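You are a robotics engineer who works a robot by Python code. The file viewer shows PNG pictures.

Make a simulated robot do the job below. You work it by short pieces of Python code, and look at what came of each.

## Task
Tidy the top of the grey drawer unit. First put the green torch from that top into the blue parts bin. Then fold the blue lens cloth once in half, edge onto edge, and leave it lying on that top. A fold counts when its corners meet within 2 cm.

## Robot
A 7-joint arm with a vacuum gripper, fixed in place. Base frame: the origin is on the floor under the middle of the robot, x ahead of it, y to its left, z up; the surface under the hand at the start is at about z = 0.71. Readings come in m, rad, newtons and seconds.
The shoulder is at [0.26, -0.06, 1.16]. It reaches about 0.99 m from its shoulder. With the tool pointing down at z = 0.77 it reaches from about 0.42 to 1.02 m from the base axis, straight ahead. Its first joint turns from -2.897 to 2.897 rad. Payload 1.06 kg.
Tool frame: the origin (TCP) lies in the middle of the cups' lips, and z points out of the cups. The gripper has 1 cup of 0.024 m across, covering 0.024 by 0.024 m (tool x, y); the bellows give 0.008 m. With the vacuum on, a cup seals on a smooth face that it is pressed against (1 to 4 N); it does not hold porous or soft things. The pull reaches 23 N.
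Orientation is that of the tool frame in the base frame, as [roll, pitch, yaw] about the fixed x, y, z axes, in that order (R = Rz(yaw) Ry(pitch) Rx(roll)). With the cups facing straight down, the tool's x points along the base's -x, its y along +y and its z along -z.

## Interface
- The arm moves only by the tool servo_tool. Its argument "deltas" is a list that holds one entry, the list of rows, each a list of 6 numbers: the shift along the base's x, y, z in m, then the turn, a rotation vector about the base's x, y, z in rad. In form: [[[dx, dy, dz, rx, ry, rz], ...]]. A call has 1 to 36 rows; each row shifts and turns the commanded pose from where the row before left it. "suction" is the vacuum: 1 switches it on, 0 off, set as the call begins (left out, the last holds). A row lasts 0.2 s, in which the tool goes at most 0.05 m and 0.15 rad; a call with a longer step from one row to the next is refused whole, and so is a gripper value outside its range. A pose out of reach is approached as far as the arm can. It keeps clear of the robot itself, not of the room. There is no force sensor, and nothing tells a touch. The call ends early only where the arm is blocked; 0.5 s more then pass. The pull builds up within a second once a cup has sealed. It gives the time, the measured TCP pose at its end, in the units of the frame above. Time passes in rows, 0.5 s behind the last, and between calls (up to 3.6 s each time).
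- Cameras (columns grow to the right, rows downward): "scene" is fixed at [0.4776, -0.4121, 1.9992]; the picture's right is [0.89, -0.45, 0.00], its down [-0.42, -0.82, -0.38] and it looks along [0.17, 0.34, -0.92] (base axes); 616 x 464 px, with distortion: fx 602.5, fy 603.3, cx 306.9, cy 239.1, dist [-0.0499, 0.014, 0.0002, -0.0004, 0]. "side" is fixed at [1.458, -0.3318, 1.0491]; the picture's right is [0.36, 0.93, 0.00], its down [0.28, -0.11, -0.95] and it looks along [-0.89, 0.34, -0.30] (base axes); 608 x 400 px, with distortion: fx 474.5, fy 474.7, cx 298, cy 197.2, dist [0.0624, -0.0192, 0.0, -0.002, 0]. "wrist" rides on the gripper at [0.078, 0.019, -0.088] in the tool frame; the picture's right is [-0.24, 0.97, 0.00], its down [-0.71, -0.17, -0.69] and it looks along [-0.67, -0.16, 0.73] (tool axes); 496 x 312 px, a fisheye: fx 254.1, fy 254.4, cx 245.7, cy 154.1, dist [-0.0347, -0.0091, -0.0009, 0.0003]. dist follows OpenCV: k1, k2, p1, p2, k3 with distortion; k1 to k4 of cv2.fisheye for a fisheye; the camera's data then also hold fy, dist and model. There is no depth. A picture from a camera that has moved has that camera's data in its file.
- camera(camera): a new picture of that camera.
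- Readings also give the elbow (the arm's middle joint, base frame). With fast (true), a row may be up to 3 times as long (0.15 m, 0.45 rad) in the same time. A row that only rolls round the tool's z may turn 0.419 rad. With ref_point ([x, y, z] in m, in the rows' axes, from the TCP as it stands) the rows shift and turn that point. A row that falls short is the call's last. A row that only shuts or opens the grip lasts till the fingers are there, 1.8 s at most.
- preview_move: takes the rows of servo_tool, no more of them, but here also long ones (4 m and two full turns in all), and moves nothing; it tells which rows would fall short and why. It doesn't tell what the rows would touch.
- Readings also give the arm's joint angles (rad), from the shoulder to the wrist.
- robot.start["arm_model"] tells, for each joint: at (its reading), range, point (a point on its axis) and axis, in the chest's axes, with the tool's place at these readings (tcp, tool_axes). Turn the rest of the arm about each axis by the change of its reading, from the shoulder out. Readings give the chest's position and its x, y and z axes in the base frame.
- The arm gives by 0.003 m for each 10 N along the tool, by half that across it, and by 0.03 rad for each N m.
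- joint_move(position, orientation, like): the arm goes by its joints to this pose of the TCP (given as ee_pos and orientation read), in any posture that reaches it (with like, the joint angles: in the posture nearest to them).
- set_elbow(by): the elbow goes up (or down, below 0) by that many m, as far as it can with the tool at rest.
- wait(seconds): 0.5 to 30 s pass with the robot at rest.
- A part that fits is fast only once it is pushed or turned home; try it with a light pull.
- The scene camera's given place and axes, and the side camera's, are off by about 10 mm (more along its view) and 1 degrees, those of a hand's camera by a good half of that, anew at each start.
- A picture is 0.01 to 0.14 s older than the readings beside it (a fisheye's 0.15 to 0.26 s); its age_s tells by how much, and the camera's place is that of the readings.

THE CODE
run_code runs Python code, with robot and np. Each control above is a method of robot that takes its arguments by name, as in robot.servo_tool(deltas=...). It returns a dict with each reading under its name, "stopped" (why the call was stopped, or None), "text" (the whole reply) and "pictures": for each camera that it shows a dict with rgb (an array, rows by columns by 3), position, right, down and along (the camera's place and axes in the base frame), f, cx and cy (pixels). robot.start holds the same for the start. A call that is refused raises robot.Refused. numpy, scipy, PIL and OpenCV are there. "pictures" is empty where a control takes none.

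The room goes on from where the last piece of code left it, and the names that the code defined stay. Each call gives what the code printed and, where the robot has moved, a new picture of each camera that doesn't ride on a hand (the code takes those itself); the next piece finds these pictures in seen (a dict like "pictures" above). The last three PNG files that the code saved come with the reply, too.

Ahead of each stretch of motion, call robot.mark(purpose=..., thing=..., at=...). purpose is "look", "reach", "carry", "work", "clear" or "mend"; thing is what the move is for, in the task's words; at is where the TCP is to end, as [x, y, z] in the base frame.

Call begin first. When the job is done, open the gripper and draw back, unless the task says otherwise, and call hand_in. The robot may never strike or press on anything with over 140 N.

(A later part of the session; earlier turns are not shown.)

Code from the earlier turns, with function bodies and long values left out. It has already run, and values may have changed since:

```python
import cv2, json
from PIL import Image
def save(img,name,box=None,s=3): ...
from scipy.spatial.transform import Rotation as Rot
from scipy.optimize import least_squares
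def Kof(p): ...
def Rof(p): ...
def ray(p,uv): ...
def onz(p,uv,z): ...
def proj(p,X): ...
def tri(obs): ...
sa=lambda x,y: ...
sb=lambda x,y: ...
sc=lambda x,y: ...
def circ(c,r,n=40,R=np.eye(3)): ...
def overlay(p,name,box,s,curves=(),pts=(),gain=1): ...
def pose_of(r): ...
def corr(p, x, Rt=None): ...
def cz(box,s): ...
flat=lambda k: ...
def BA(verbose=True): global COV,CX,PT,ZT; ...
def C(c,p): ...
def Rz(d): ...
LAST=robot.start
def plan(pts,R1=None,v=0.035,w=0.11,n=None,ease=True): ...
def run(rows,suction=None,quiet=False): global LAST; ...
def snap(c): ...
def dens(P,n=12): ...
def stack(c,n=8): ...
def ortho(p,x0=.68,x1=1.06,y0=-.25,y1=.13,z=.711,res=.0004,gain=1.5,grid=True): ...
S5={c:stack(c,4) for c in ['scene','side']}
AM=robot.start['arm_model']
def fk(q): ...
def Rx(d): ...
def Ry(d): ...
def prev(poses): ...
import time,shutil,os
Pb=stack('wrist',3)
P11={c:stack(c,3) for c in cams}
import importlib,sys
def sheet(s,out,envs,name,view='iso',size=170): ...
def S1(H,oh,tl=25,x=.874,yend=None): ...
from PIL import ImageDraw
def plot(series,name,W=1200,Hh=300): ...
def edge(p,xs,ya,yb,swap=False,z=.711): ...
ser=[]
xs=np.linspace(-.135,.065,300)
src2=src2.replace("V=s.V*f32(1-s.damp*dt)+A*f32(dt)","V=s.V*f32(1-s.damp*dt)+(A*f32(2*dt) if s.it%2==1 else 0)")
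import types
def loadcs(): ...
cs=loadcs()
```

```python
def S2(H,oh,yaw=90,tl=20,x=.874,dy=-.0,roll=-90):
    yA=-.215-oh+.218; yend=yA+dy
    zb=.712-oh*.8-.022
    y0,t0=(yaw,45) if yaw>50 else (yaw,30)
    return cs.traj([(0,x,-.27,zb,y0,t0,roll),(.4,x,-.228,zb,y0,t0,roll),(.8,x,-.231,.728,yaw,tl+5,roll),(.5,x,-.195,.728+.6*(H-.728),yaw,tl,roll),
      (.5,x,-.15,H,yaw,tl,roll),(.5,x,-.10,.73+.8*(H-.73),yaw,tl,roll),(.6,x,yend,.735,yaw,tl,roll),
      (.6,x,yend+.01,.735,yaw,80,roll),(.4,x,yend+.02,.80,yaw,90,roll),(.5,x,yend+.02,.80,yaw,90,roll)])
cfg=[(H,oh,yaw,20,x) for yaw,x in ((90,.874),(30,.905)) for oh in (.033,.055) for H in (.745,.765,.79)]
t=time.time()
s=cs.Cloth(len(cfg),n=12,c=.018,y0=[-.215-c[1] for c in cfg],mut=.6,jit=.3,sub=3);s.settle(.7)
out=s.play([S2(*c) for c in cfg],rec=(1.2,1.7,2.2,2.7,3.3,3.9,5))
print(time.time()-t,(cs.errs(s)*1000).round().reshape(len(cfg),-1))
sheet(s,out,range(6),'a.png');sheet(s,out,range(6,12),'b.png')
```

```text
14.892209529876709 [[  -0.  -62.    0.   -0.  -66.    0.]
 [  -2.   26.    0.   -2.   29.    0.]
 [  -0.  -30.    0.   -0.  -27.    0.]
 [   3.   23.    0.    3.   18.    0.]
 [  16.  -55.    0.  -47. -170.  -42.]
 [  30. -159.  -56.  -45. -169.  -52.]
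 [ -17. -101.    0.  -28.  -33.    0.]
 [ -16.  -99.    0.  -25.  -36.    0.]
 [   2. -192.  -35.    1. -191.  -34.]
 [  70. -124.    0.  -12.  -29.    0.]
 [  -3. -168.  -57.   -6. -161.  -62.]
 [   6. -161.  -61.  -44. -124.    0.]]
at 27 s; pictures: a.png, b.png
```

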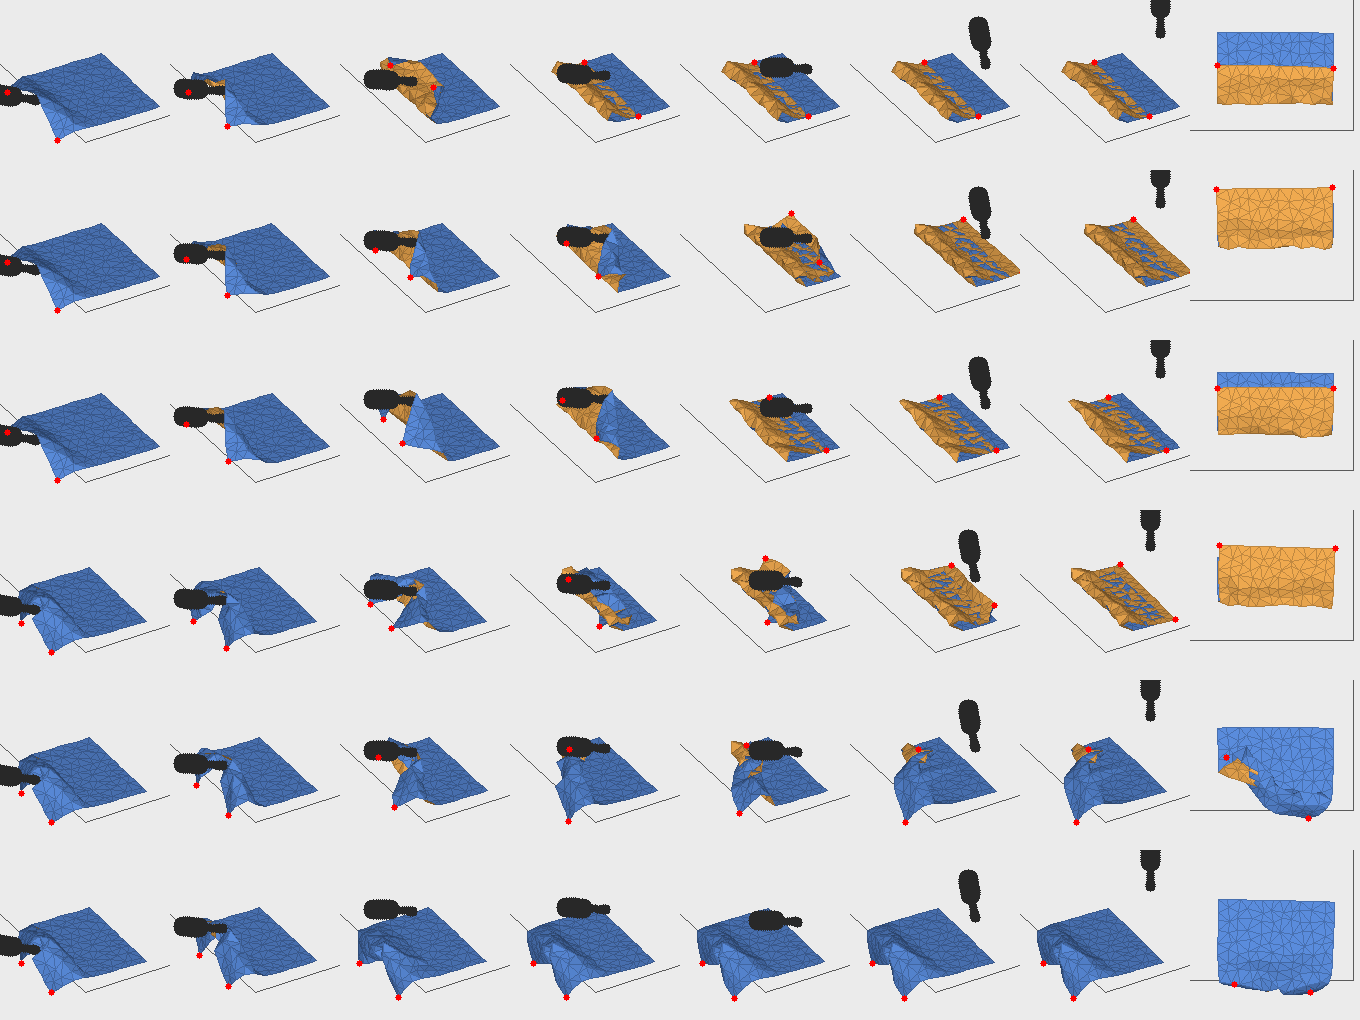

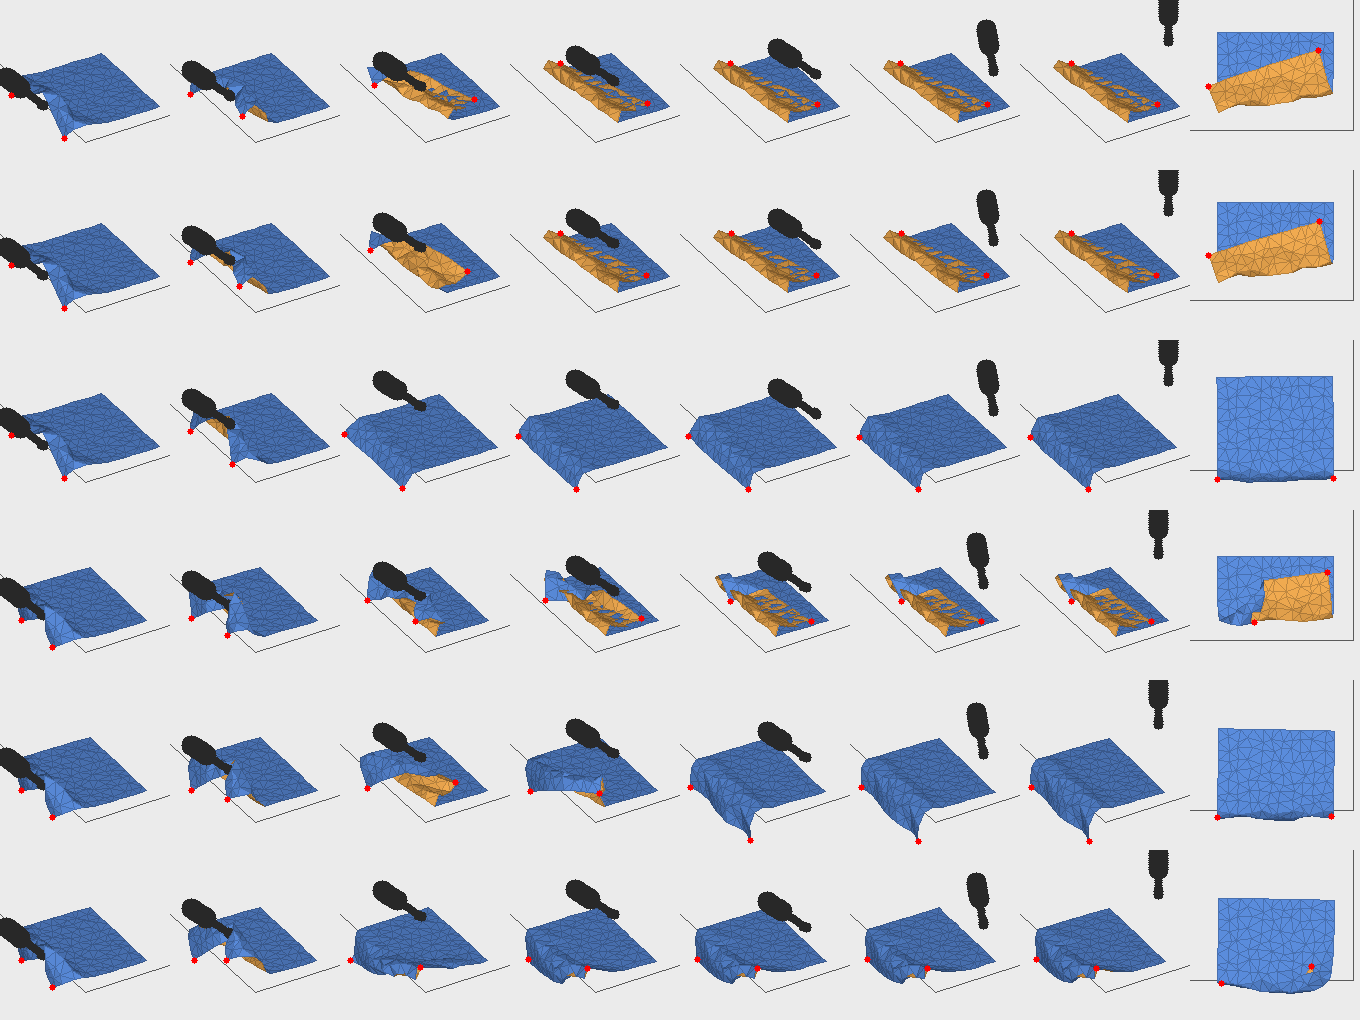

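```python
QR=np.array(AM['range'])
def ik(p,R,q0,elb=None):
    def f(q):
        a,b,pts,_=fk(q)
        r=np.r_[(a-p)*10,Rot.from_matrix(b@R.T).as_rotvec()*2,(q-q0)*.01]
        return r if elb is None else np.r_[r,(q[2]-elb)*.3]
    s=least_squares(f,np.clip(q0,QR[:,0]+1e-3,QR[:,1]-1e-3),bounds=(QR[:,0],QR[:,1]));return s.x,np.linalg.norm(s.fun[:6])
def cylpts(a,b,r,n=5,m=14):
    d=(b-a)/np.linalg.norm(b-a);u_=np.cross(d,[.3,.5,.81]);u_/=np.linalg.norm(u_);v_=np.cross(d,u_);t=np.linspace(0,2*np.pi,m,endpoint=False)
    ring=r*(np.outer(np.cos(t),u_)+np.outer(np.sin(t),v_));return np.vstack([c+ring for c in np.linspace(a,b,n)])
def boxpts(c,h): return np.array([[i,j,k] for i in(-1,0,1) for j in(-1,0,1) for k in(-1,0,1)])*h+c
def body(q):
    p,R,pts,axs=fk(q);z=R[:,2];w=p-z*.198;a6=axs[5]
    return {'cup':cylpts(p,p-z*.004,.012,2),'stem':cylpts(p-z*.004,p-z*.047,.010),'body':np.vstack([cylpts(p-z*.047,p-z*.095,.021),boxpts([0,-.021,-.05],[.005,.009,.016])@R.T+p,boxpts([-.028,0,-.066],[.018,.017,.02])@R.T+p]),
      'cam':boxpts([.084,.02,-.097],[.018,.016,.02])@R.T+p,'flange':cylpts(p-z*.095,p-z*.16,.038),
      'house':cylpts(w-a6*.044,w+a6*.045,.043),'fore':np.vstack([cylpts(w+a6*.045,w+a6*.113,.04),cylpts(w+a6*.07,pts[4]+a6*.02,.045,8),cylpts(pts[4],pts[3],.055)])}
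OB={'unit':([.403,-.215,0],[1.021,.251,.71]),'bench':([.3,-1.2,.68],[1.6,-.381,.75]),'socket':([.775,-.65,.75],[.90,-.44,.79]),'plug':([.80,-.56,.75],[.88,-.48,.83]),'crate':([.3,-.8,.75],[.66,-.43,.877]),
    'bowl':([.583,-.135,.71],[.708,-.01,.77]),'bin':([.495,.053,.71],[.743,.226,.835])}
def clear(q):
    out=[]
    for k,P in body(q).items():
        for o,(lo,hi) in OB.items():
            d=np.maximum(np.array(lo)-P,P-np.array(hi));d=np.linalg.norm(np.maximum(d,0),axis=1)+np.minimum(d.max(1),0)
            out.append((round(float(d.min()),3),k,o))
    return sorted(out)
qn=np.array(LAST['joint angles'])
for x,yaw in ((.874,90),(.874,75),(.84,90),(.84,80)):
  for (y,z,tl) in ((-.26,.668,50),(-.228,.668,48),(-.231,.728,28),(-.195,.75,20),(-.15,.765,15),(-.05,.735,20)):
    o=[]
    for e in (0,.5):
        q,er=ik(np.array([x,y,z]),cs.TR(yaw,tl,-90),np.array([.4,1.3,e,.8,-1.3,1.3,0]),e)
        o.append((q.round(2),round(er,3),[c for c in clear(q) if c[1] not in('cup','stem')][0]))
    print(x,yaw,y,z,tl,*o[0],'|',o[1][2])
```

```text
0.874 90 -0.26 0.668 50 [ 0.41  1.79  0.    0.4   0.65  1.34 -0.69] 0.0 (0.004, 'flange', 'bench') | (0.0, 'house', 'socket')
0.874 90 -0.228 0.668 48 [ 0.38  1.74  0.    0.51  0.7   1.29 -0.72] 0.0 (0.007, 'house', 'bench') | (0.01, 'house', 'bench')
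0.874 90 -0.231 0.728 28 [ 0.45  1.87  0.    0.17  0.93  1.7  -0.63] 0.001 (-0.009, 'house', 'socket') | (-0.009, 'house', 'socket')
0.874 90 -0.195 0.75 20 [ 0.43  1.78  0.    0.37  1.04  1.71 -0.69] 0.0 (0.007, 'house', 'socket') | (0.006, 'house', 'socket')
0.874 90 -0.15 0.765 15 [ 0.39  1.71  0.    0.55  1.12  1.69 -0.76] 0.0 (0.016, 'house', 'bench') | (0.016, 'house', 'bench')
0.874 90 -0.05 0.735 20 [ 0.24  1.65  0.    0.76  1.16  1.46 -0.85] 0.0 (0.008, 'body', 'unit') | (0.008, 'body', 'unit')
0.874 75 -0.26 0.668 50 [ 0.44  1.66  0.    0.69  0.79  1.09 -0.66] 0.0 (0.005, 'flange', 'bench') | (0.005, 'flange', 'bench')
0.874 75 -0.228 0.668 48 [ 0.4   1.64  0.    0.76  0.85  1.07 -0.7 ] 0.0 (0.009, 'house', 'bench') | (0.01, 'house', 'bench')
0.874 75 -0.231 0.728 28 [ 0.49  1.65  0.    0.67  1.06  1.39 -0.77] 0.0 (-0.001, 'house', 'socket') | (-0.004, 'house', 'socket')
0.874 75 -0.195 0.75 20 [ 0.47  1.62  0.    0.76  1.18  1.45 -0.82] 0.0 (0.007, 'house', 'bench') | (0.008, 'house', 'bench')
0.874 75 -0.15 0.765 15 [ 0.42  1.59  0.    0.86  1.28  1.47 -0.88] 0.0 (0.025, 'house', 'bench') | (0.022, 'house', 'bench')
0.874 75 -0.05 0.735 20 [ 0.27  1.56  0.    1.    1.37  1.28 -0.97] 0.0 (0.008, 'body', 'unit') | (0.008, 'body', 'unit')
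0.84 90 -0.26 0.668 50 [ 0.43  1.66  0.    0.7   0.67  1.21 -0.82] 0.0 (0.003, 'house', 'socket') | (0.001, 'house', 'socket')
0.84 90 -0.228 0.668 48 [ 0.4   1.64  0.    0.76  0.72  1.18 -0.84] 0.0 (0.008, 'house', 'bench') | (0.009, 'house', 'bench')
0.84 90 -0.231 0.728 28 [ 0.48  1.69  0.    0.59  0.9   1.57 -0.83] 0.0 (-0.007, 'house', 'socket') | (-0.008, 'house', 'socket')
0.84 90 -0.195 0.75 20 [ 0.45  1.66  0.    0.67  1.01  1.63 -0.85] 0.0 (0.007, 'house', 'bench') | (0.007, 'house', 'bench')
0.84 90 -0.15 0.765 15 [ 0.4   1.62  0.    0.78  1.1   1.64 -0.89] 0.0 (0.018, 'house', 'bench') | (0.016, 'house', 'bench')
0.84 90 -0.05 0.735 20 [ 0.25  1.58  0.    0.94  1.17  1.42 -0.97] 0.0 (0.008, 'body', 'unit') | (0.008, 'body', 'unit')
0.84 80 -0.26 0.668 50 [ 0.45  1.61  0.    0.82  0.77  1.08 -0.78] 0.0 (0.004, 'flange', 'bench') | (0.004, 'flange', 'bench')
0.84 80 -0.228 0.668 48 [ 0.42  1.6   0.    0.88  0.83  1.06 -0.81] 0.0 (0.009, 'house', 'bench') | (0.008, 'house', 'bench')
0.84 80 -0.231 0.728 28 [ 0.5   1.62  0.    0.78  1.01  1.42 -0.86] 0.0 (-0.003, 'house', 'socket') | (-0.006, 'house', 'socket')
0.84 80 -0.195 0.75 20 [ 0.48  1.59  0.    0.85  1.12  1.49 -0.9 ] 0.0 (0.007, 'house', 'bench') | (0.007, 'house', 'bench')
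0.84 80 -0.15 0.765 15 [ 0.43  1.56  0.    0.94  1.21  1.51 -0.95] 0.0 (0.023, 'house', 'bench') | (0.019, 'house', 'bench')
0.84 80 -0.05 0.735 20 [ 0.28  1.54  0.    1.08  1.3   1.32 -1.03] 0.0 (0.008, 'body', 'unit') | (0.008, 'body', 'unit')
at 27 s; pictures: none, as the robot has not moved
```

```python
opt=r'''
import numpy as np,pickle,sys,time,types
import clothsim as cs
YA=-.248+.218
# x, yaw0, z0, y2, yaw2, y3,z3, yaw, z4,t4, z5,t5, y6,z6,t6, dy7,z7, roll
MU=np.array([.874,65,.668,-.229,75,-.195,.752,85,.765,16,.76,16,-.045,.742,25,.008,.735,-90])
SD=np.array([.006,12,.004,.004,10,.008,.006,6,.008,4,.008,5,.014,.007,10,.012,.005,18])
LO=np.array([.85,35,.655,-.24,45,-.215,.735,70,.74,8,.735,8,-.09,.735,15,-.03,.728,-130])
HI=np.array([.90,90,.675,-.218,90,-.175,.775,92,.80,35,.80,45,0,.78,60,.04,.76,-40])
def gap(p,yaw,tl):
    z=cs.TR(yaw,tl)[:,2];o=1
    for s,r in ((.198,.058),(.15,.039),(.125,.039),(.1,.039)):
        w=p-z*s
        o=min(o,np.hypot(max(w[1]+.381,0),max(w[2]-.75,0))-r,np.linalg.norm([max(.775-w[0],0),max(w[1]+.44,0),max(w[2]-.79,0)])-r,np.hypot(max(-.215-w[1],0),max(w[2]-.71,0))-r)
    return o
def mint(p,yaw,t=5):
    while gap(np.array(p),yaw,t)<.013 and t<80: t+=1
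    return t
def keys(v):
    x,yaw0,z0,y2,yaw2,y3,z3,yaw,z4,t4,z5,t5,y6,z6,t6,dy7,z7,roll=v
    t0=mint([x,-.229,z0],yaw0,25);y1=-.218-.012*np.sqrt(1-(np.cos(np.radians(t0))*np.sin(np.radians(yaw0)))**2)
    K=[(0,x,-.256,z0,yaw0,mint([x,-.256,z0],yaw0,t0),roll),(.35,x,y1,z0,yaw0,t0,roll),
       (.35,x,y1-.001,.698,(yaw0+yaw2)/2,mint([x,y1,.698],(yaw0+yaw2)/2,20),roll),(.35,x,y2,.728,yaw2,mint([x,y2,.728],yaw2,15),roll),
       (.5,x,y3,z3,yaw,mint([x,y3,z3],yaw,12),roll),(.5,x,-.15,z4,yaw,mint([x,-.15,z4],yaw,t4),roll),(.5,x,-.10,z5,yaw,mint([x,-.1,z5],yaw,t5),roll),
       (.6,x,y6,z6,yaw,mint([x,y6,z6],yaw,t6),roll),(.7,x,y6+dy7,z7,yaw,85,roll),(.4,x,y6+dy7+.005,.80,yaw,90,roll),(.4,x,y6+dy7+.005,.80,yaw,90,roll)]
    return K
def model(B,rg,k=None):
    n=[9,11,13][rg.integers(3)] if k is None else k
    return dict(n=n,jit=rg.choice([.15,.3]),seed=int(rg.integers(1000)),c=rg.uniform(.015,.021),mut=rg.uniform(.35,.7),muc=rg.uniform(.7,1.3),lip=bool(rg.integers(2)),
       lin=rg.choice([.4,1.]),damp=rg.uniform(2,5),sub=4 if n<11 else 3,x0=.874+rg.normal()*.002,y0=-.248+rg.normal()*.002)
def evalu(V,m,rec=()):
    s=cs.Cloth(len(V),**m);s.settle(.45,.00125);out=s.play([cs.traj(keys(v)) for v in V],dt=.00125,rec=rec);return s,out
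def cost(s):
    e=cs.errs(s)[:,:,:2]*1000;y=e[...,1]-8;d=np.hypot(e[...,0]*1.5,np.where(y>0,y*.7,y)).max(1)
    return np.nan_to_num(np.minimum(d,90),nan=90)
def job(a):
    V,m=a;s,_=evalu(V,m);return cost(s),cs.errs(s)*1000
if __name__=='__main__':
    from multiprocessing import Pool
    rg=np.random.default_rng(1);mu,sd=MU.copy(),SD.copy();log=[]
    with Pool(2) as P:
        for it in range(8):
            V=np.clip(mu+sd*rg.normal(size=(40,len(mu))),LO,HI);V[0]=mu
            ms=[model(0,rg,n) for n in (9,11,13,12,10,11)]
            R=P.map(job,[(V,m) for m in ms],1);c=np.array([r[0] for r in R]);o=np.argsort(c.mean(0))[:10]
            log.append((V,ms,c,np.array([r[1] for r in R])));pickle.dump(log,open('log.pk','wb'))
            mu=.25*mu+.75*V[o].mean(0);sd=.6*sd+.4*V[o].std(0)
            print(it,c.mean().round(1),c.mean(1).round(),c[:,0].round(),c.mean(0)[o].round(),mu.round(3).tolist(),flush=True)
'''
open('opt.py','w').write(opt)
import subprocess
pr=subprocess.Popen([sys.executable,'opt.py'],stdout=open('opt.log','w'),stderr=subprocess.STDOUT,env=dict(os.environ,OMP_NUM_THREADS='1',OPENBLAS_NUM_THREADS='1'))
time.sleep(100);print(open('opt.log').read())
```

```text
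0 87.2 [86. 90. 89. 90. 82. 87.] [90. 90. 90. 90. 90. 90.] [74. 74. 77. 78. 78. 82. 83. 85. 86. 87.] [0.872, 68.004, 0.665, -0.227, 75.545, -0.195, 0.75, 84.038, 0.764, 15.66, 0.764, 15.735, -0.043, 0.743, 21.521, 0.009, 0.735, -94.904]
at 27 s; pictures: none, as the robot has not moved
```

```python
pr.kill();subprocess.run(['pkill','-f','opt.py']) if shutil.which('pkill') else None
def loadopt():
    m=types.ModuleType('op');src_=open('opt.py').read().replace('import clothsim as cs','');m.cs=cs;exec(src_,m.__dict__);return m
op=loadopt()
print(np.array(op.keys(op.MU)))
V=np.array([op.MU.copy() for _ in range(6)])
V[1,2]=.655;V[2,[1,4]]=40,50;V[3,[1,4]]=90,90;V[4,[1,4,2]]=40,60,.658;V[5,3]=-.22
m=dict(n=12,jit=.3,c=.018,mut=.6,muc=.9,sub=3,y0=-.248)
s,out=op.evalu(V,m,rec=(0,.35,.7,1.05,1.55,2.05,2.55))
print((cs.errs(s)*1000).round().reshape(6,-1))
sheet(s,out,range(6),'a.png',view='side');sheet(s,out,range(6),'b.png')
```

```text
[[  0.       0.874   -0.256    0.668   65.      51.     -90.    ]
 [  0.35     0.874   -0.2275   0.668   65.      48.     -90.    ]
 [  0.35     0.874   -0.2285   0.698   70.      39.     -90.    ]
 [  0.35     0.874   -0.229    0.728   75.      34.     -90.    ]
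 [  0.5      0.874   -0.195    0.752   85.      22.     -90.    ]
 [  0.5      0.874   -0.15     0.765   85.      16.     -90.    ]
 [  0.5      0.874   -0.1      0.76    85.      16.     -90.    ]
 [  0.6      0.874   -0.045    0.742   85.      25.     -90.    ]
 [  0.7      0.874   -0.037    0.735   85.      85.     -90.    ]
 [  0.4      0.874   -0.032    0.8     85.      90.     -90.    ]
 [  0.4      0.874   -0.032    0.8     85.      90.     -90.    ]]
[[  14.   37.    0.   12.   12.    0.]
 [  26.   30.    0.   21.  -16.    0.]
 [  15.   36.    0.   13.   11.    0.]
 [  -1. -202.  -25.   -2. -195.  -31.]
 [  16.   36.    0.   14.    9.    0.]
 [  15.   37.    0.   13.   11.    0.]]
at 27 s; pictures: a.png, b.png
```

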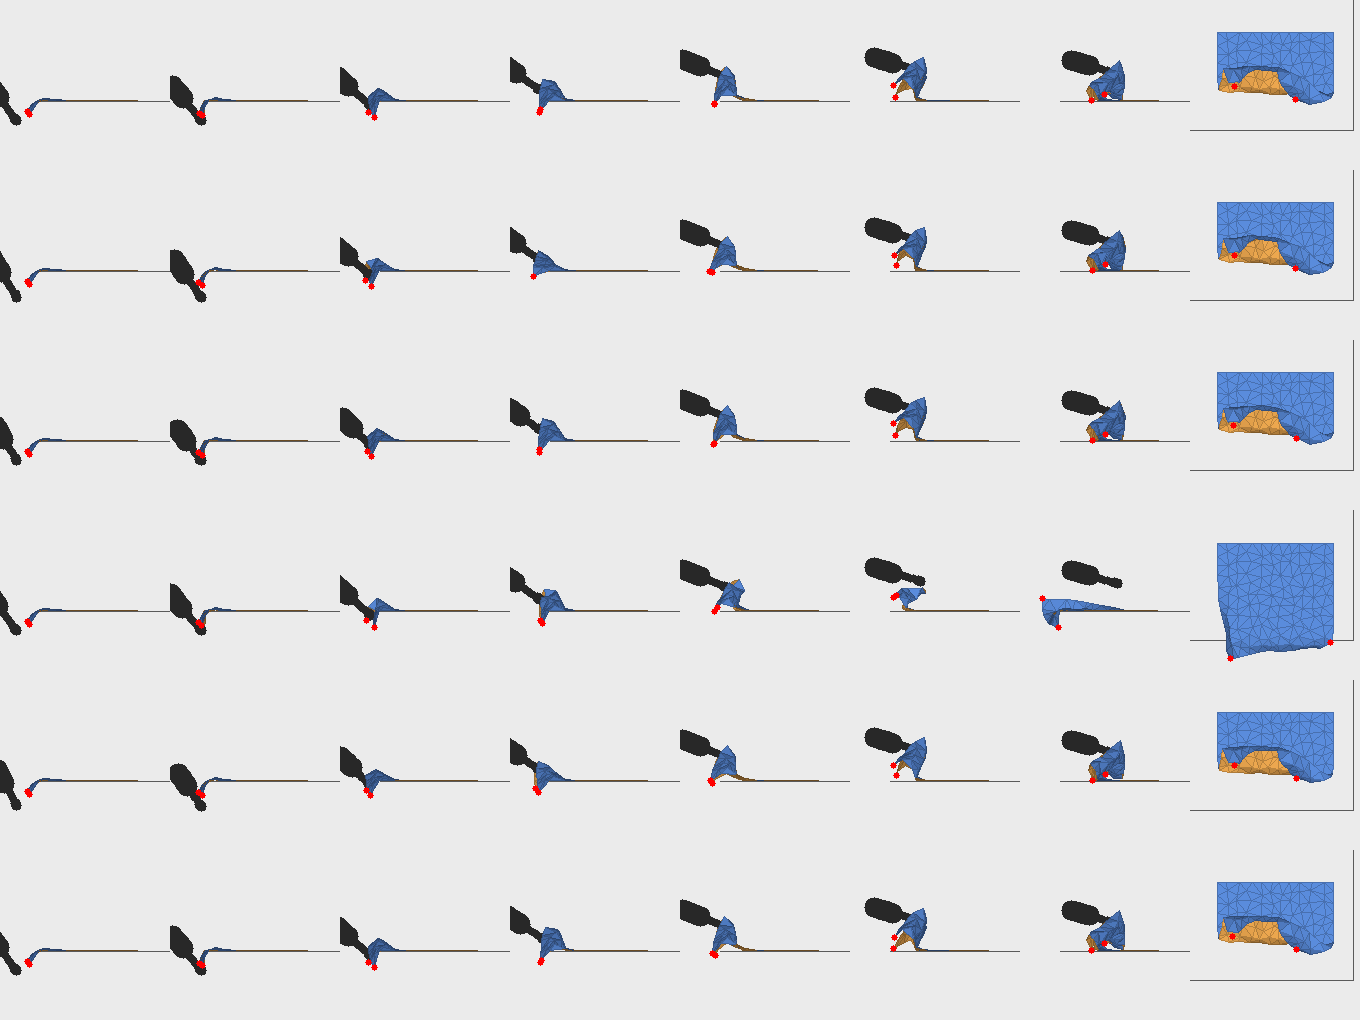

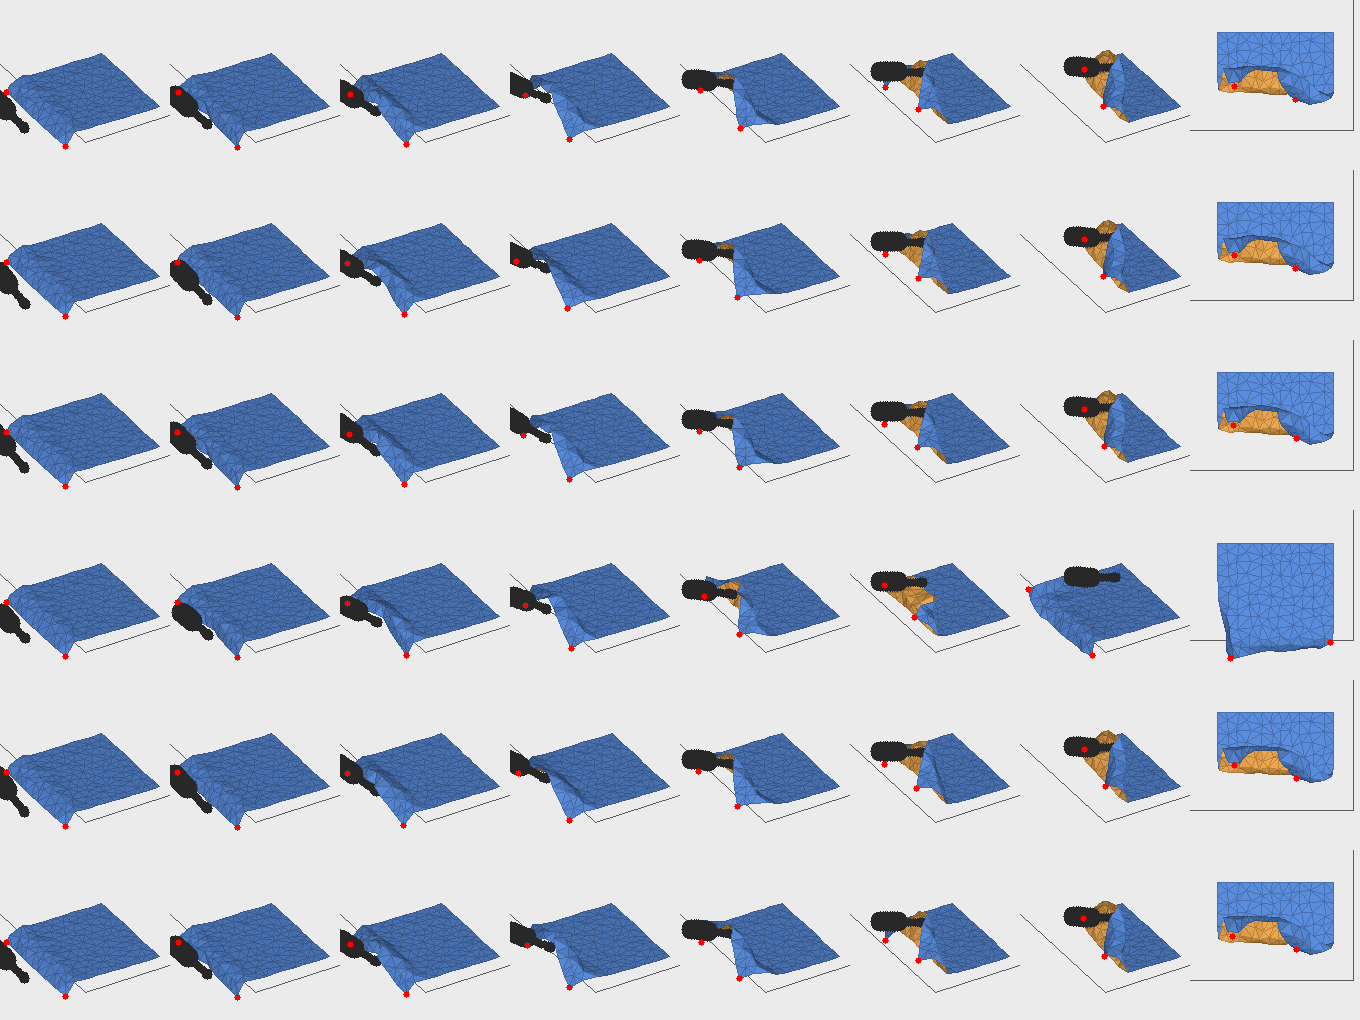

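```python
import pickle
log=pickle.load(open('log.pk','rb'))
V,ms,c,e=log[0]
rows=[]
for k,m in enumerate(ms):
    print({a:(round(float(b),3)) for a,b in m.items()});print(e[k][:8].round().reshape(8,-1)[:,[1,4]].ravel())
    s,out=op.evalu(V[:1],m,rec=(.35,.7,1.05,1.55,2.05,2.55,4.6))
    rows.append(np.hstack([cs.draw(s,W[0],p[0],R[0],170,'iso') for W,p,R in out]+[cs.draw(s,out[-1][0][0],None,None,170,'top')]))
Image.fromarray(np.vstack(rows)).save('a.png')
```

```text
{'n': 9.0, 'jit': 0.15, 'seed': 185.0, 'c': 0.02, 'mut': 0.63, 'muc': 0.9, 'lip': 1.0, 'lin': 0.4, 'damp': 2.332, 'sub': 4.0, 'x0': 0.873, 'y0': -0.25}
[-196. -202. -196. -201. -196. -201.  -98.    8. -196. -201.  -87.  -43.
  -80.  -16.  -56.  -45.]
{'n': 11.0, 'jit': 0.3, 'seed': 543.0, 'c': 0.019, 'mut': 0.554, 'muc': 0.743, 'lip': 1.0, 'lin': 1.0, 'damp': 4.257, 'sub': 3.0, 'x0': 0.875, 'y0': -0.249}
[ -63. -147.  -63. -145.  -62. -172. -194. -194. -191. -191.  -58. -178.
  -54. -186. -191. -192.]
{'n': 13.0, 'jit': 0.3, 'seed': 819.0, 'c': 0.016, 'mut': 0.67, 'muc': 1.283, 'lip': 0.0, 'lin': 1.0, 'damp': 4.616, 'sub': 3.0, 'x0': 0.874, 'y0': -0.249}
[ -36. -158.  -38. -111. -148. -194. -193. -191. -180. -189. -159. -195.
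 -110.  -22. -193. -191.]
{'n': 12.0, 'jit': 0.15, 'seed': 926.0, 'c': 0.015, 'mut': 0.637, 'muc': 0.842, 'lip': 0.0, 'lin': 1.0, 'damp': 3.927, 'sub': 3.0, 'x0': 0.871, 'y0': -0.249}
[-183. -183. -182. -185. -183. -183. -183. -183. -183. -184. -183. -184.
 -183. -184. -183. -183.]
{'n': 10.0, 'jit': 0.15, 'seed': 450.0, 'c': 0.021, 'mut': 0.375, 'muc': 0.794, 'lip': 1.0, 'lin': 1.0, 'damp': 4.74, 'sub': 4.0, 'x0': 0.874, 'y0': -0.251}
[-200. -182.  -21.  -30. -200. -191. -200. -184.  -67.  -59. -196. -182.
  -71.  -66. -179. -182.]
{'n': 11.0, 'jit': 0.3, 'seed': 265.0, 'c': 0.02, 'mut': 0.667, 'muc': 0.714, 'lip': 1.0, 'lin': 0.4, 'damp': 2.981, 'sub': 3.0, 'x0': 0.872, 'y0': -0.246}
[ -92.  -38.  -38.  -38. -128.  -40.  -92.  -38. -127.  -38.  -92.  -38.
  -92.  -38.  -36.  -36.]
at 27 s; pictures: a.png
```

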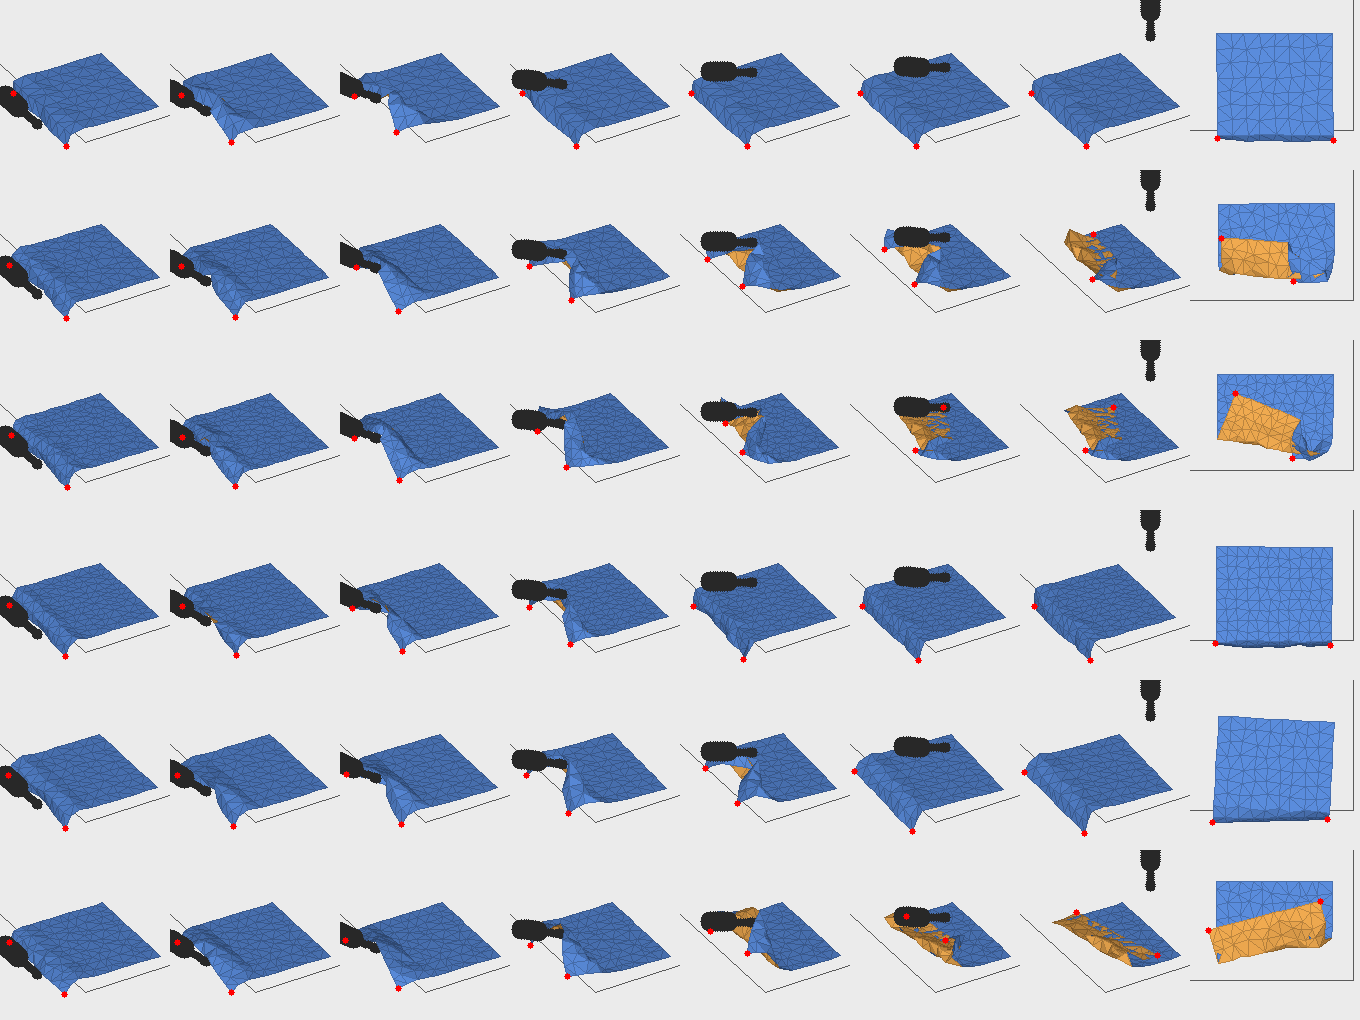

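```python
src3=open('clothsim.py').read()
src3=src3.replace("S[tuple(np.round(q/h*sub).astype(int))]=(t,b)","\n                    if q[1]<.56*L: S[tuple(np.round(q/h*1e4).astype(int))]=(t,b)")
src3=src3.replace("        X=np.zeros((3,N,B),f32)","        s.S=sp.csr_matrix(s.S)\n        X=np.zeros((3,N,B),f32)")
src3=src3.replace("Lc=np.einsum('bij,inb->jnb',R,X-(p-s.O).T[:,None,:]).astype(f32);Q=s.S@Lc","Y=X-(p-s.O).T[:,None,:].astype(f32);Rf=R.astype(f32);Q=np.array([s.S@(Y[0]*Rf[:,0,k]+Y[1]*Rf[:,1,k]+Y[2]*Rf[:,2,k]) for k in range(3)])")
open('clothsim.py','w').write(src3);cs=loadcs()
opt=r'''
import numpy as np,pickle,sys,time,types
import clothsim as cs
PR=dict(oh=(.033,.007,.018,.06),roll=(-90,25,-180,0),x0=(.874,.008,.84,.91),x3=(.874,.006,.84,.91),x5=(.874,.006,.84,.91),
 dz0=(.02,.005,.012,.04),yaw0=(45,12,22,90),y1=(0,.004,-.02,.0),yaw1=(50,12,22,90),y2=(-.226,.005,-.245,-.205),yaw2=(60,12,22,92),
 y3=(-.2,.008,-.215,-.17),z3=(.735,.006,.727,.77),yaw3=(72,10,30,92),y4=(-.17,.01,-.19,-.14),z4=(.75,.01,.727,.79),yaw4=(85,7,45,95),t4=(0,5,0,40),
 z5=(.758,.01,.73,.80),t5=(15,6,5,50),yaw5=(88,5,60,97),z6=(.752,.01,.73,.80),t6=(18,8,5,55),y7=(-.04,.014,-.08,.01),z7=(.738,.008,.728,.78),t7=(25,10,12,70),dy8=(.008,.012,-.03,.04))
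NM=list(PR);MU,SD,LO,HI=np.array(list(PR.values())).T
def gap(p,yaw,tl,roll=-90):
    R=cs.TR(yaw,tl,roll);z=R[:,2];o=1
    for w,r in [(p-z*.198,.058),(p-z*.15,.039),(p-z*.125,.039),(p-z*.1,.039),(p+R@[.084,.02,-.097],.024)]:
        o=min(o,np.hypot(max(w[1]+.381,0),max(w[2]-.75,0))-r,np.linalg.norm([max(.775-w[0],0),max(w[1]+.44,0),max(w[2]-.79,0)])-r,np.hypot(max(-.215-w[1],0),max(w[2]-.71,0))-r)
    for l in ([-.046,.017,-.046],[-.046,-.017,-.046],[0,-.03,-.05],[0,.021,-.047]):
        w=p+R@l;o=min(o,np.hypot(max(-.215-w[1],0),max(w[2]-.71,0))+.008)
    w=p-z*.198;o=min(o,.777-np.linalg.norm(w-[.2595,-.0606,1.16])+.013)
    if yaw<50: o=min(o,w[2]-.755+.013)
    return o
def mint(p,yaw,roll,t=5):
    while gap(np.array(p),yaw,t,roll)<.013 and t<80: t+=1
    return t
def keys(v):
    g=types.SimpleNamespace(**dict(zip(NM,v)));r=g.roll;dy=.033-g.oh
    z0=.712-max(g.oh*1.05-.011,.008)-g.dz0
    t0=mint([g.x0,-.229,z0],g.yaw0,r,20);yw=-.218-.012*np.sqrt(1-(np.cos(np.radians(t0))*np.sin(np.radians(g.yaw0)))**2)
    K=[(0,g.x0,-.256,z0,g.yaw0,t0),(.3,g.x0,yw,z0,g.yaw0,t0),(.35,g.x0,yw+g.y1,.698,g.yaw1,10),(.3,g.x0,g.y2,.727,g.yaw2,10),
       (.35,g.x3,g.y3,g.z3,g.yaw3,8),(.35,g.x3,g.y4,g.z4,g.yaw4,8+g.t4),(.4,g.x5,-.13+dy,g.z5,g.yaw5,g.t5),(.4,g.x5,-.09+dy,g.z6,g.yaw5,g.t6),(.45,g.x5,g.y7+dy,g.z7,g.yaw5,g.t7),
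       (.6,g.x5,g.y7+dy+g.dy8,.732,g.yaw5,85),(.3,g.x5,g.y7+dy+g.dy8+.005,.80,g.yaw5,90),(.35,g.x5,g.y7+dy+g.dy8+.005,.80,g.yaw5,90)]
    return [k[:5]+(mint(k[1:4],k[4],r,k[5]),r) for k in K]
def model(rg,n):
    return dict(n=n,jit=rg.choice([.15,.3]),seed=int(rg.integers(1000)),c=rg.uniform(.016,.021),mut=rg.uniform(.35,.8),muc=rg.uniform(.8,1.3),lip=bool(rg.integers(2)),
       lin=rg.choice([.6,1.]),damp=rg.uniform(2,5),sub=4 if n<11 else 3,x0=.874+rg.normal()*.002,y0=rg.normal()*.0015)
def evalu(V,m,rec=(),K=None):
    m=dict(m);m['y0']=m['y0']-.215-V[:,0]
    s=cs.Cloth(len(V),**m);s.settle(.4,.00125);out=s.play([cs.traj(k) for k in (K or [keys(v) for v in V])],dt=.00125,rec=rec);return s,out
def flipf(s):
    W=s.W();T=s.T[(s.T%s.n==0).any(1)];n=np.cross(W[:,T[:,1]]-W[:,T[:,0]],W[:,T[:,2]]-W[:,T[:,0]]);return (n[...,2]/np.linalg.norm(n,axis=2)<-.3).mean(1)
def cost(s):
    e=cs.errs(s)[:,:,:2]*1000;y=e[...,1]-6;d=np.hypot(e[...,0]*1.5,np.where(y>0,y*.7,y)).max(1);f=flipf(s)
    return np.nan_to_num(40*(1-f)+25*(f<.97)+.5*np.minimum(d,160),nan=145)
def job(a):
    V,m=a;s,_=evalu(V,m);return cost(s),cs.errs(s)*1000,flipf(s)
if __name__=='__main__':
    from multiprocessing import Pool
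    rg=np.random.default_rng(2);mu,sd=MU.copy(),SD.copy();log=[]
    with Pool(2) as P:
        for it in range(16):
            t=time.time()
            V=np.clip(mu+sd*rg.normal(size=(64,len(mu))),LO,HI);V[0]=mu
            ms=[model(rg,n) for n in (13,12,11,11,10,9)]
            R=P.map(job,[(V,m) for m in ms],1);c=np.array([r[0] for r in R]);o=np.argsort(c.mean(0))[:12]
            log.append((V,ms,c,np.array([r[1] for r in R]),np.array([r[2] for r in R])));pickle.dump(log,open('log.pk','wb'))
            mu=.2*mu+.8*V[o].mean(0);sd=.7*sd+.3*V[o].std(0)*1.1
            print(it,round(time.time()-t),c.mean().round(1),'flip',(log[-1][4]>.97).mean().round(2),c[:,0].round(),c.mean(0)[o[:4]].round(),flush=True)
            pickle.dump((mu,sd),open('mu.pk','wb'))
'''
open('opt.py','w').write(opt);op=loadopt()
print(np.array(op.keys(op.MU)))
pr=subprocess.Popen([sys.executable,'opt.py'],stdout=open('opt.log','w'),stderr=subprocess.STDOUT,env=dict(os.environ,OMP_NUM_THREADS='1',OPENBLAS_NUM_THREADS='1'),start_new_session=True)
time.sleep(240);print(open('opt.log').read())
```

```text
[[  0.       0.874   -0.256    0.6683  45.      48.     -90.    ]
 [  0.3      0.874   -0.2283   0.6683  45.      43.     -90.    ]
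 [  0.35     0.874   -0.2283   0.698   50.      36.     -90.    ]
 [  0.3      0.874   -0.226    0.727   60.      29.     -90.    ]
 [  0.35     0.874   -0.2      0.735   72.      26.     -90.    ]
 [  0.35     0.874   -0.17     0.75    85.      20.     -90.    ]
 [  0.4      0.874   -0.13     0.758   88.      15.     -90.    ]
 [  0.4      0.874   -0.09     0.752   88.      18.     -90.    ]
 [  0.45     0.874   -0.04     0.738   88.      25.     -90.    ]
 [  0.6      0.874   -0.032    0.732   88.      85.     -90.    ]
 [  0.3      0.874   -0.027    0.8     88.      90.     -90.    ]
 [  0.35     0.874   -0.027    0.8     88.      90.     -90.    ]]
0 61 98.0 flip 0.34 [128. 121. 117.  23.  41. 120.] [33. 39. 43. 51.]
1 55 67.0 flip 0.7 [ 49.  26.  24.  25.  40. 107.] [22. 26. 31. 34.]
2 59 76.1 flip 0.5 [ 40.  46. 113.  33. 125.  55.] [35. 38. 44. 45.]
3 55 74.0 flip 0.54 [ 43. 114.  34. 100.  29.  83.] [20. 34. 38. 38.]
at 27 s; pictures: none, as the robot has not moved
```

```python
time.sleep(560);print(open('opt.log').read())
mu,sd=pickle.load(open('mu.pk','rb'));print({k:(round(a,3),round(b,3)) for k,a,b in zip(op.NM,mu.tolist(),sd.tolist())});print(np.array(op.keys(mu)))
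```

```text
0 61 98.0 flip 0.34 [128. 121. 117.  23.  41. 120.] [33. 39. 43. 51.]
1 55 67.0 flip 0.7 [ 49.  26.  24.  25.  40. 107.] [22. 26. 31. 34.]
2 59 76.1 flip 0.5 [ 40.  46. 113.  33. 125.  55.] [35. 38. 44. 45.]
3 55 74.0 flip 0.54 [ 43. 114.  34. 100.  29.  83.] [20. 34. 38. 38.]
4 52 65.0 flip 0.61 [31. 17. 47. 16. 54. 35.] [31. 33. 34. 39.]
5 53 58.7 flip 0.74 [37. 44. 49. 72. 43. 32.] [24. 25. 26. 27.]
6 49 46.2 flip 0.78 [ 19.  23.  32. 123.  15.  11.] [15. 19. 20. 22.]
7 49 54.2 flip 0.73 [ 18.  16.  11.  31.  16. 118.] [15. 19. 22. 26.]
8 49 48.2 flip 0.74 [ 21.  24.   7.  30. 112. 118.] [13. 20. 21. 22.]
9 51 45.0 flip 0.75 [13. 16. 22. 29.  5. 14.] [14. 17. 17. 18.]
10 52 47.3 flip 0.73 [16. 19. 16. 22. 13. 86.] [21. 24. 28. 28.]
11 51 44.1 flip 0.84 [ 23.  28.  25.  10.  27. 128.] [13. 19. 20. 20.]
12 51 35.5 flip 0.88 [ 4. 20. 29.  2. 10. 28.] [15. 16. 17. 17.]
13 52 44.3 flip 0.82 [ 39.  50.  39. 127.  45.  13.] [17. 20. 21. 22.]
14 53 40.9 flip 0.81 [123.   9.  63.  24.  11. 114.] [15. 17. 20. 24.]

{'oh': (0.031, 0.003), 'roll': (-31.093, 19.787), 'x0': (0.871, 0.008), 'x3': (0.87, 0.004), 'x5': (0.876, 0.004), 'dz0': (0.03, 0.004), 'yaw0': (51.357, 11.184), 'y1': (-0.001, 0.001), 'yaw1': (54.563, 9.714), 'y2': (-0.211, 0.004), 'yaw2': (63.096, 9.558), 'y3': (-0.203, 0.005), 'z3': (0.738, 0.005), 'yaw3': (68.597, 11.886), 'y4': (-0.185, 0.005), 'z4': (0.76, 0.006), 'yaw4': (88.679, 3.477), 't4': (4.036, 2.035), 'z5': (0.753, 0.006), 't5': (11.327, 3.535), 'yaw5': (86.144, 4.866), 'z6': (0.751, 0.007), 't6': (8.744, 3.418), 'y7': (-0.029, 0.016), 'z7': (0.741, 0.006), 't7': (19.507, 6.658), 'dy8': (0.018, 0.011)}
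[[  0.       0.8706  -0.256    0.661   51.3574  52.     -31.0931]
 [  0.3      0.8706  -0.2282   0.661   51.3574  47.     -31.0931]
 [  0.35     0.8706  -0.2293   0.698   54.5626  38.     -31.0931]
 [  0.3      0.8706  -0.2111   0.727   63.0963  28.     -31.0931]
 [  0.35     0.8701  -0.2035   0.7378  68.5974  25.     -31.0931]
 [  0.35     0.8701  -0.1851   0.7598  88.6786  18.0359 -31.0931]
 [  0.4      0.8761  -0.1277   0.7528  86.144   12.3273 -31.0931]
 [  0.4      0.8761  -0.0877   0.7508  86.144   14.7437 -31.0931]
 [  0.45     0.8761  -0.0271   0.7415  86.144   23.5067 -31.0931]
 [  0.6      0.8761  -0.0092   0.732   86.144   85.     -31.0931]
 [  0.3      0.8761  -0.0042   0.8     86.144   90.     -31.0931]
 [  0.35     0.8761  -0.0042   0.8     86.144   90.     -31.0931]]
at 27 s; pictures: none, as the robot has not moved
```

```python
pr.wait(timeout=120)
mu,sd=pickle.load(open('mu.pk','rb'));log=pickle.load(open('log.pk','rb'))
V=np.vstack([l[0] for l in log[6:]]);cc=np.concatenate([(l[2]-l[2].mean(1,keepdims=True)).mean(0) for l in log[6:]])
Z=(V-V.mean(0))/V.std(0);A=np.c_[np.ones(len(Z)),Z,Z**2-1];co=np.linalg.lstsq(A,cc,rcond=None)[0]
for i,k in enumerate(op.NM): print(k,'mean %.3f sd %.3f mu %.3f lin %.1f quad %.1f'%(V[:,i].mean(),V[:,i].std(),mu[i],co[1+i],co[1+len(mu)+i]))
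rg=np.random.default_rng(5);rows=[]
for n in (9,10,11,12,13,14,11,12):
    m=op.model(rg,n);s,out=op.evalu(mu[None],m,rec=(.95,1.3,1.65,2.05,2.45,2.9,4.2))
    print({a:(round(float(b),3)) for a,b in m.items()},(cs.errs(s)*1000).round().ravel())
    rows.append(np.hstack([cs.draw(s,W[0],p[0],R[0],160,'iso') for W,p,R in out]+[cs.draw(s,out[-1][0][0],None,None,160,'top')]))
Image.fromarray(np.vstack(rows)).save('a.png')
```

```text
oh mean 0.031 sd 0.004 mu 0.030 lin 2.4 quad 2.1
roll mean -37.810 sd 20.789 mu -28.418 lin -1.4 quad 1.0
x0 mean 0.874 sd 0.008 mu 0.871 lin -0.1 quad 0.3
x3 mean 0.871 sd 0.005 mu 0.872 lin -0.6 quad 0.4
x5 mean 0.877 sd 0.005 mu 0.876 lin 0.1 quad 1.0
dz0 mean 0.028 sd 0.004 mu 0.032 lin -1.4 quad 0.9
yaw0 mean 52.181 sd 11.884 mu 52.568 lin -0.3 quad 0.4
y1 mean -0.002 sd 0.001 mu -0.001 lin -0.2 quad -0.1
yaw1 mean 47.683 sd 10.927 mu 55.056 lin 0.3 quad 0.4
y2 mean -0.214 sd 0.005 mu -0.211 lin -0.2 quad 0.9
yaw2 mean 59.903 sd 10.416 mu 63.082 lin -0.1 quad 0.0
y3 mean -0.203 sd 0.005 mu -0.202 lin -1.4 quad 0.4
z3 mean 0.735 sd 0.005 mu 0.740 lin 1.0 quad 0.6
yaw3 mean 71.486 sd 11.466 mu 68.464 lin 0.0 quad -0.2
y4 mean -0.182 sd 0.006 mu -0.185 lin -0.5 quad 0.5
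z4 mean 0.759 sd 0.008 mu 0.759 lin 1.7 quad 0.9
yaw4 mean 88.723 sd 3.634 mu 89.438 lin 0.2 quad -0.6
t4 mean 3.273 sd 2.054 mu 4.122 lin 0.7 quad -0.1
z5 mean 0.751 sd 0.008 mu 0.753 lin -0.4 quad 0.4
t5 mean 11.325 sd 3.770 mu 12.013 lin -0.7 quad 0.4
yaw5 mean 87.097 sd 4.659 mu 86.780 lin 0.2 quad -0.7
z6 mean 0.756 sd 0.009 mu 0.752 lin 1.1 quad 0.1
t6 mean 10.041 sd 4.542 mu 8.204 lin 0.1 quad 0.3
y7 mean -0.025 sd 0.014 mu -0.028 lin -0.9 quad -0.2
z7 mean 0.738 sd 0.006 mu 0.744 lin 0.3 quad -0.1
t7 mean 20.296 sd 6.505 mu 19.981 lin 0.4 quad 0.5
dy8 mean 0.013 sd 0.011 mu 0.017 lin 0.3 quad -0.1
{'n': 9.0, 'jit': 0.3, 'seed': 805.0, 'c': 0.02, 'mut': 0.582, 'muc': 0.943, 'lip': 1.0, 'lin': 0.6, 'damp': 3.15, 'sub': 4.0, 'x0': 0.873, 'y0': -0.001} [  2. -41.   0.  -7. -17.   0.]
{'n': 10.0, 'jit': 0.15, 'seed': 48.0, 'c': 0.021, 'mut': 0.644, 'muc': 0.917, 'lip': 0.0, 'lin': 0.6, 'damp': 4.923, 'sub': 4.0, 'x0': 0.874, 'y0': -0.003} [ -5. -34.   0.  -6. -20.   0.]
{'n': 11.0, 'jit': 0.15, 'seed': 392.0, 'c': 0.018, 'mut': 0.655, 'muc': 0.83, 'lip': 1.0, 'lin': 1.0, 'damp': 2.814, 'sub': 3.0, 'x0': 0.874, 'y0': -0.001} [  4. -37.   0.   4. -47.   0.]
{'n': 12.0, 'jit': 0.15, 'seed': 679.0, 'c': 0.02, 'mut': 0.452, 'muc': 1.248, 'lip': 1.0, 'lin': 1.0, 'damp': 2.056, 'sub': 3.0, 'x0': 0.871, 'y0': 0.0} [ 5. 23.  0.  4. 14.  0.]
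{'n': 13.0, 'jit': 0.15, 'seed': 503.0, 'c': 0.018, 'mut': 0.441, 'muc': 0.962, 'lip': 0.0, 'lin': 1.0, 'damp': 2.949, 'sub': 3.0, 'x0': 0.874, 'y0': -0.002} [  3. -30.   0.   3. -37.   0.]
{'n': 14.0, 'jit': 0.3, 'seed': 448.0, 'c': 0.02, 'mut': 0.456, 'muc': 0.96, 'lip': 0.0, 'lin': 1.0, 'damp': 3.521, 'sub': 3.0, 'x0': 0.874, 'y0': -0.003} [ -1. -30.   0.  -1. -28.   0.]
{'n': 11.0, 'jit': 0.3, 'seed': 14.0, 'c': 0.021, 'mut': 0.389, 'muc': 1.222, 'lip': 0.0, 'lin': 0.6, 'damp': 4.853, 'sub': 3.0, 'x0': 0.873, 'y0': -0.001} [ 2. 54.  0.  2. 45.  0.]
{'n': 12.0, 'jit': 0.15, 'seed': 556.0, 'c': 0.017, 'mut': 0.684, 'muc': 1.137, 'lip': 1.0, 'lin': 1.0, 'damp': 3.391, 'sub': 3.0, 'x0': 0.873, 'y0': -0.0} [  0. -23.   0.  -0. -23.   0.]
at 27 s; pictures: a.png
```

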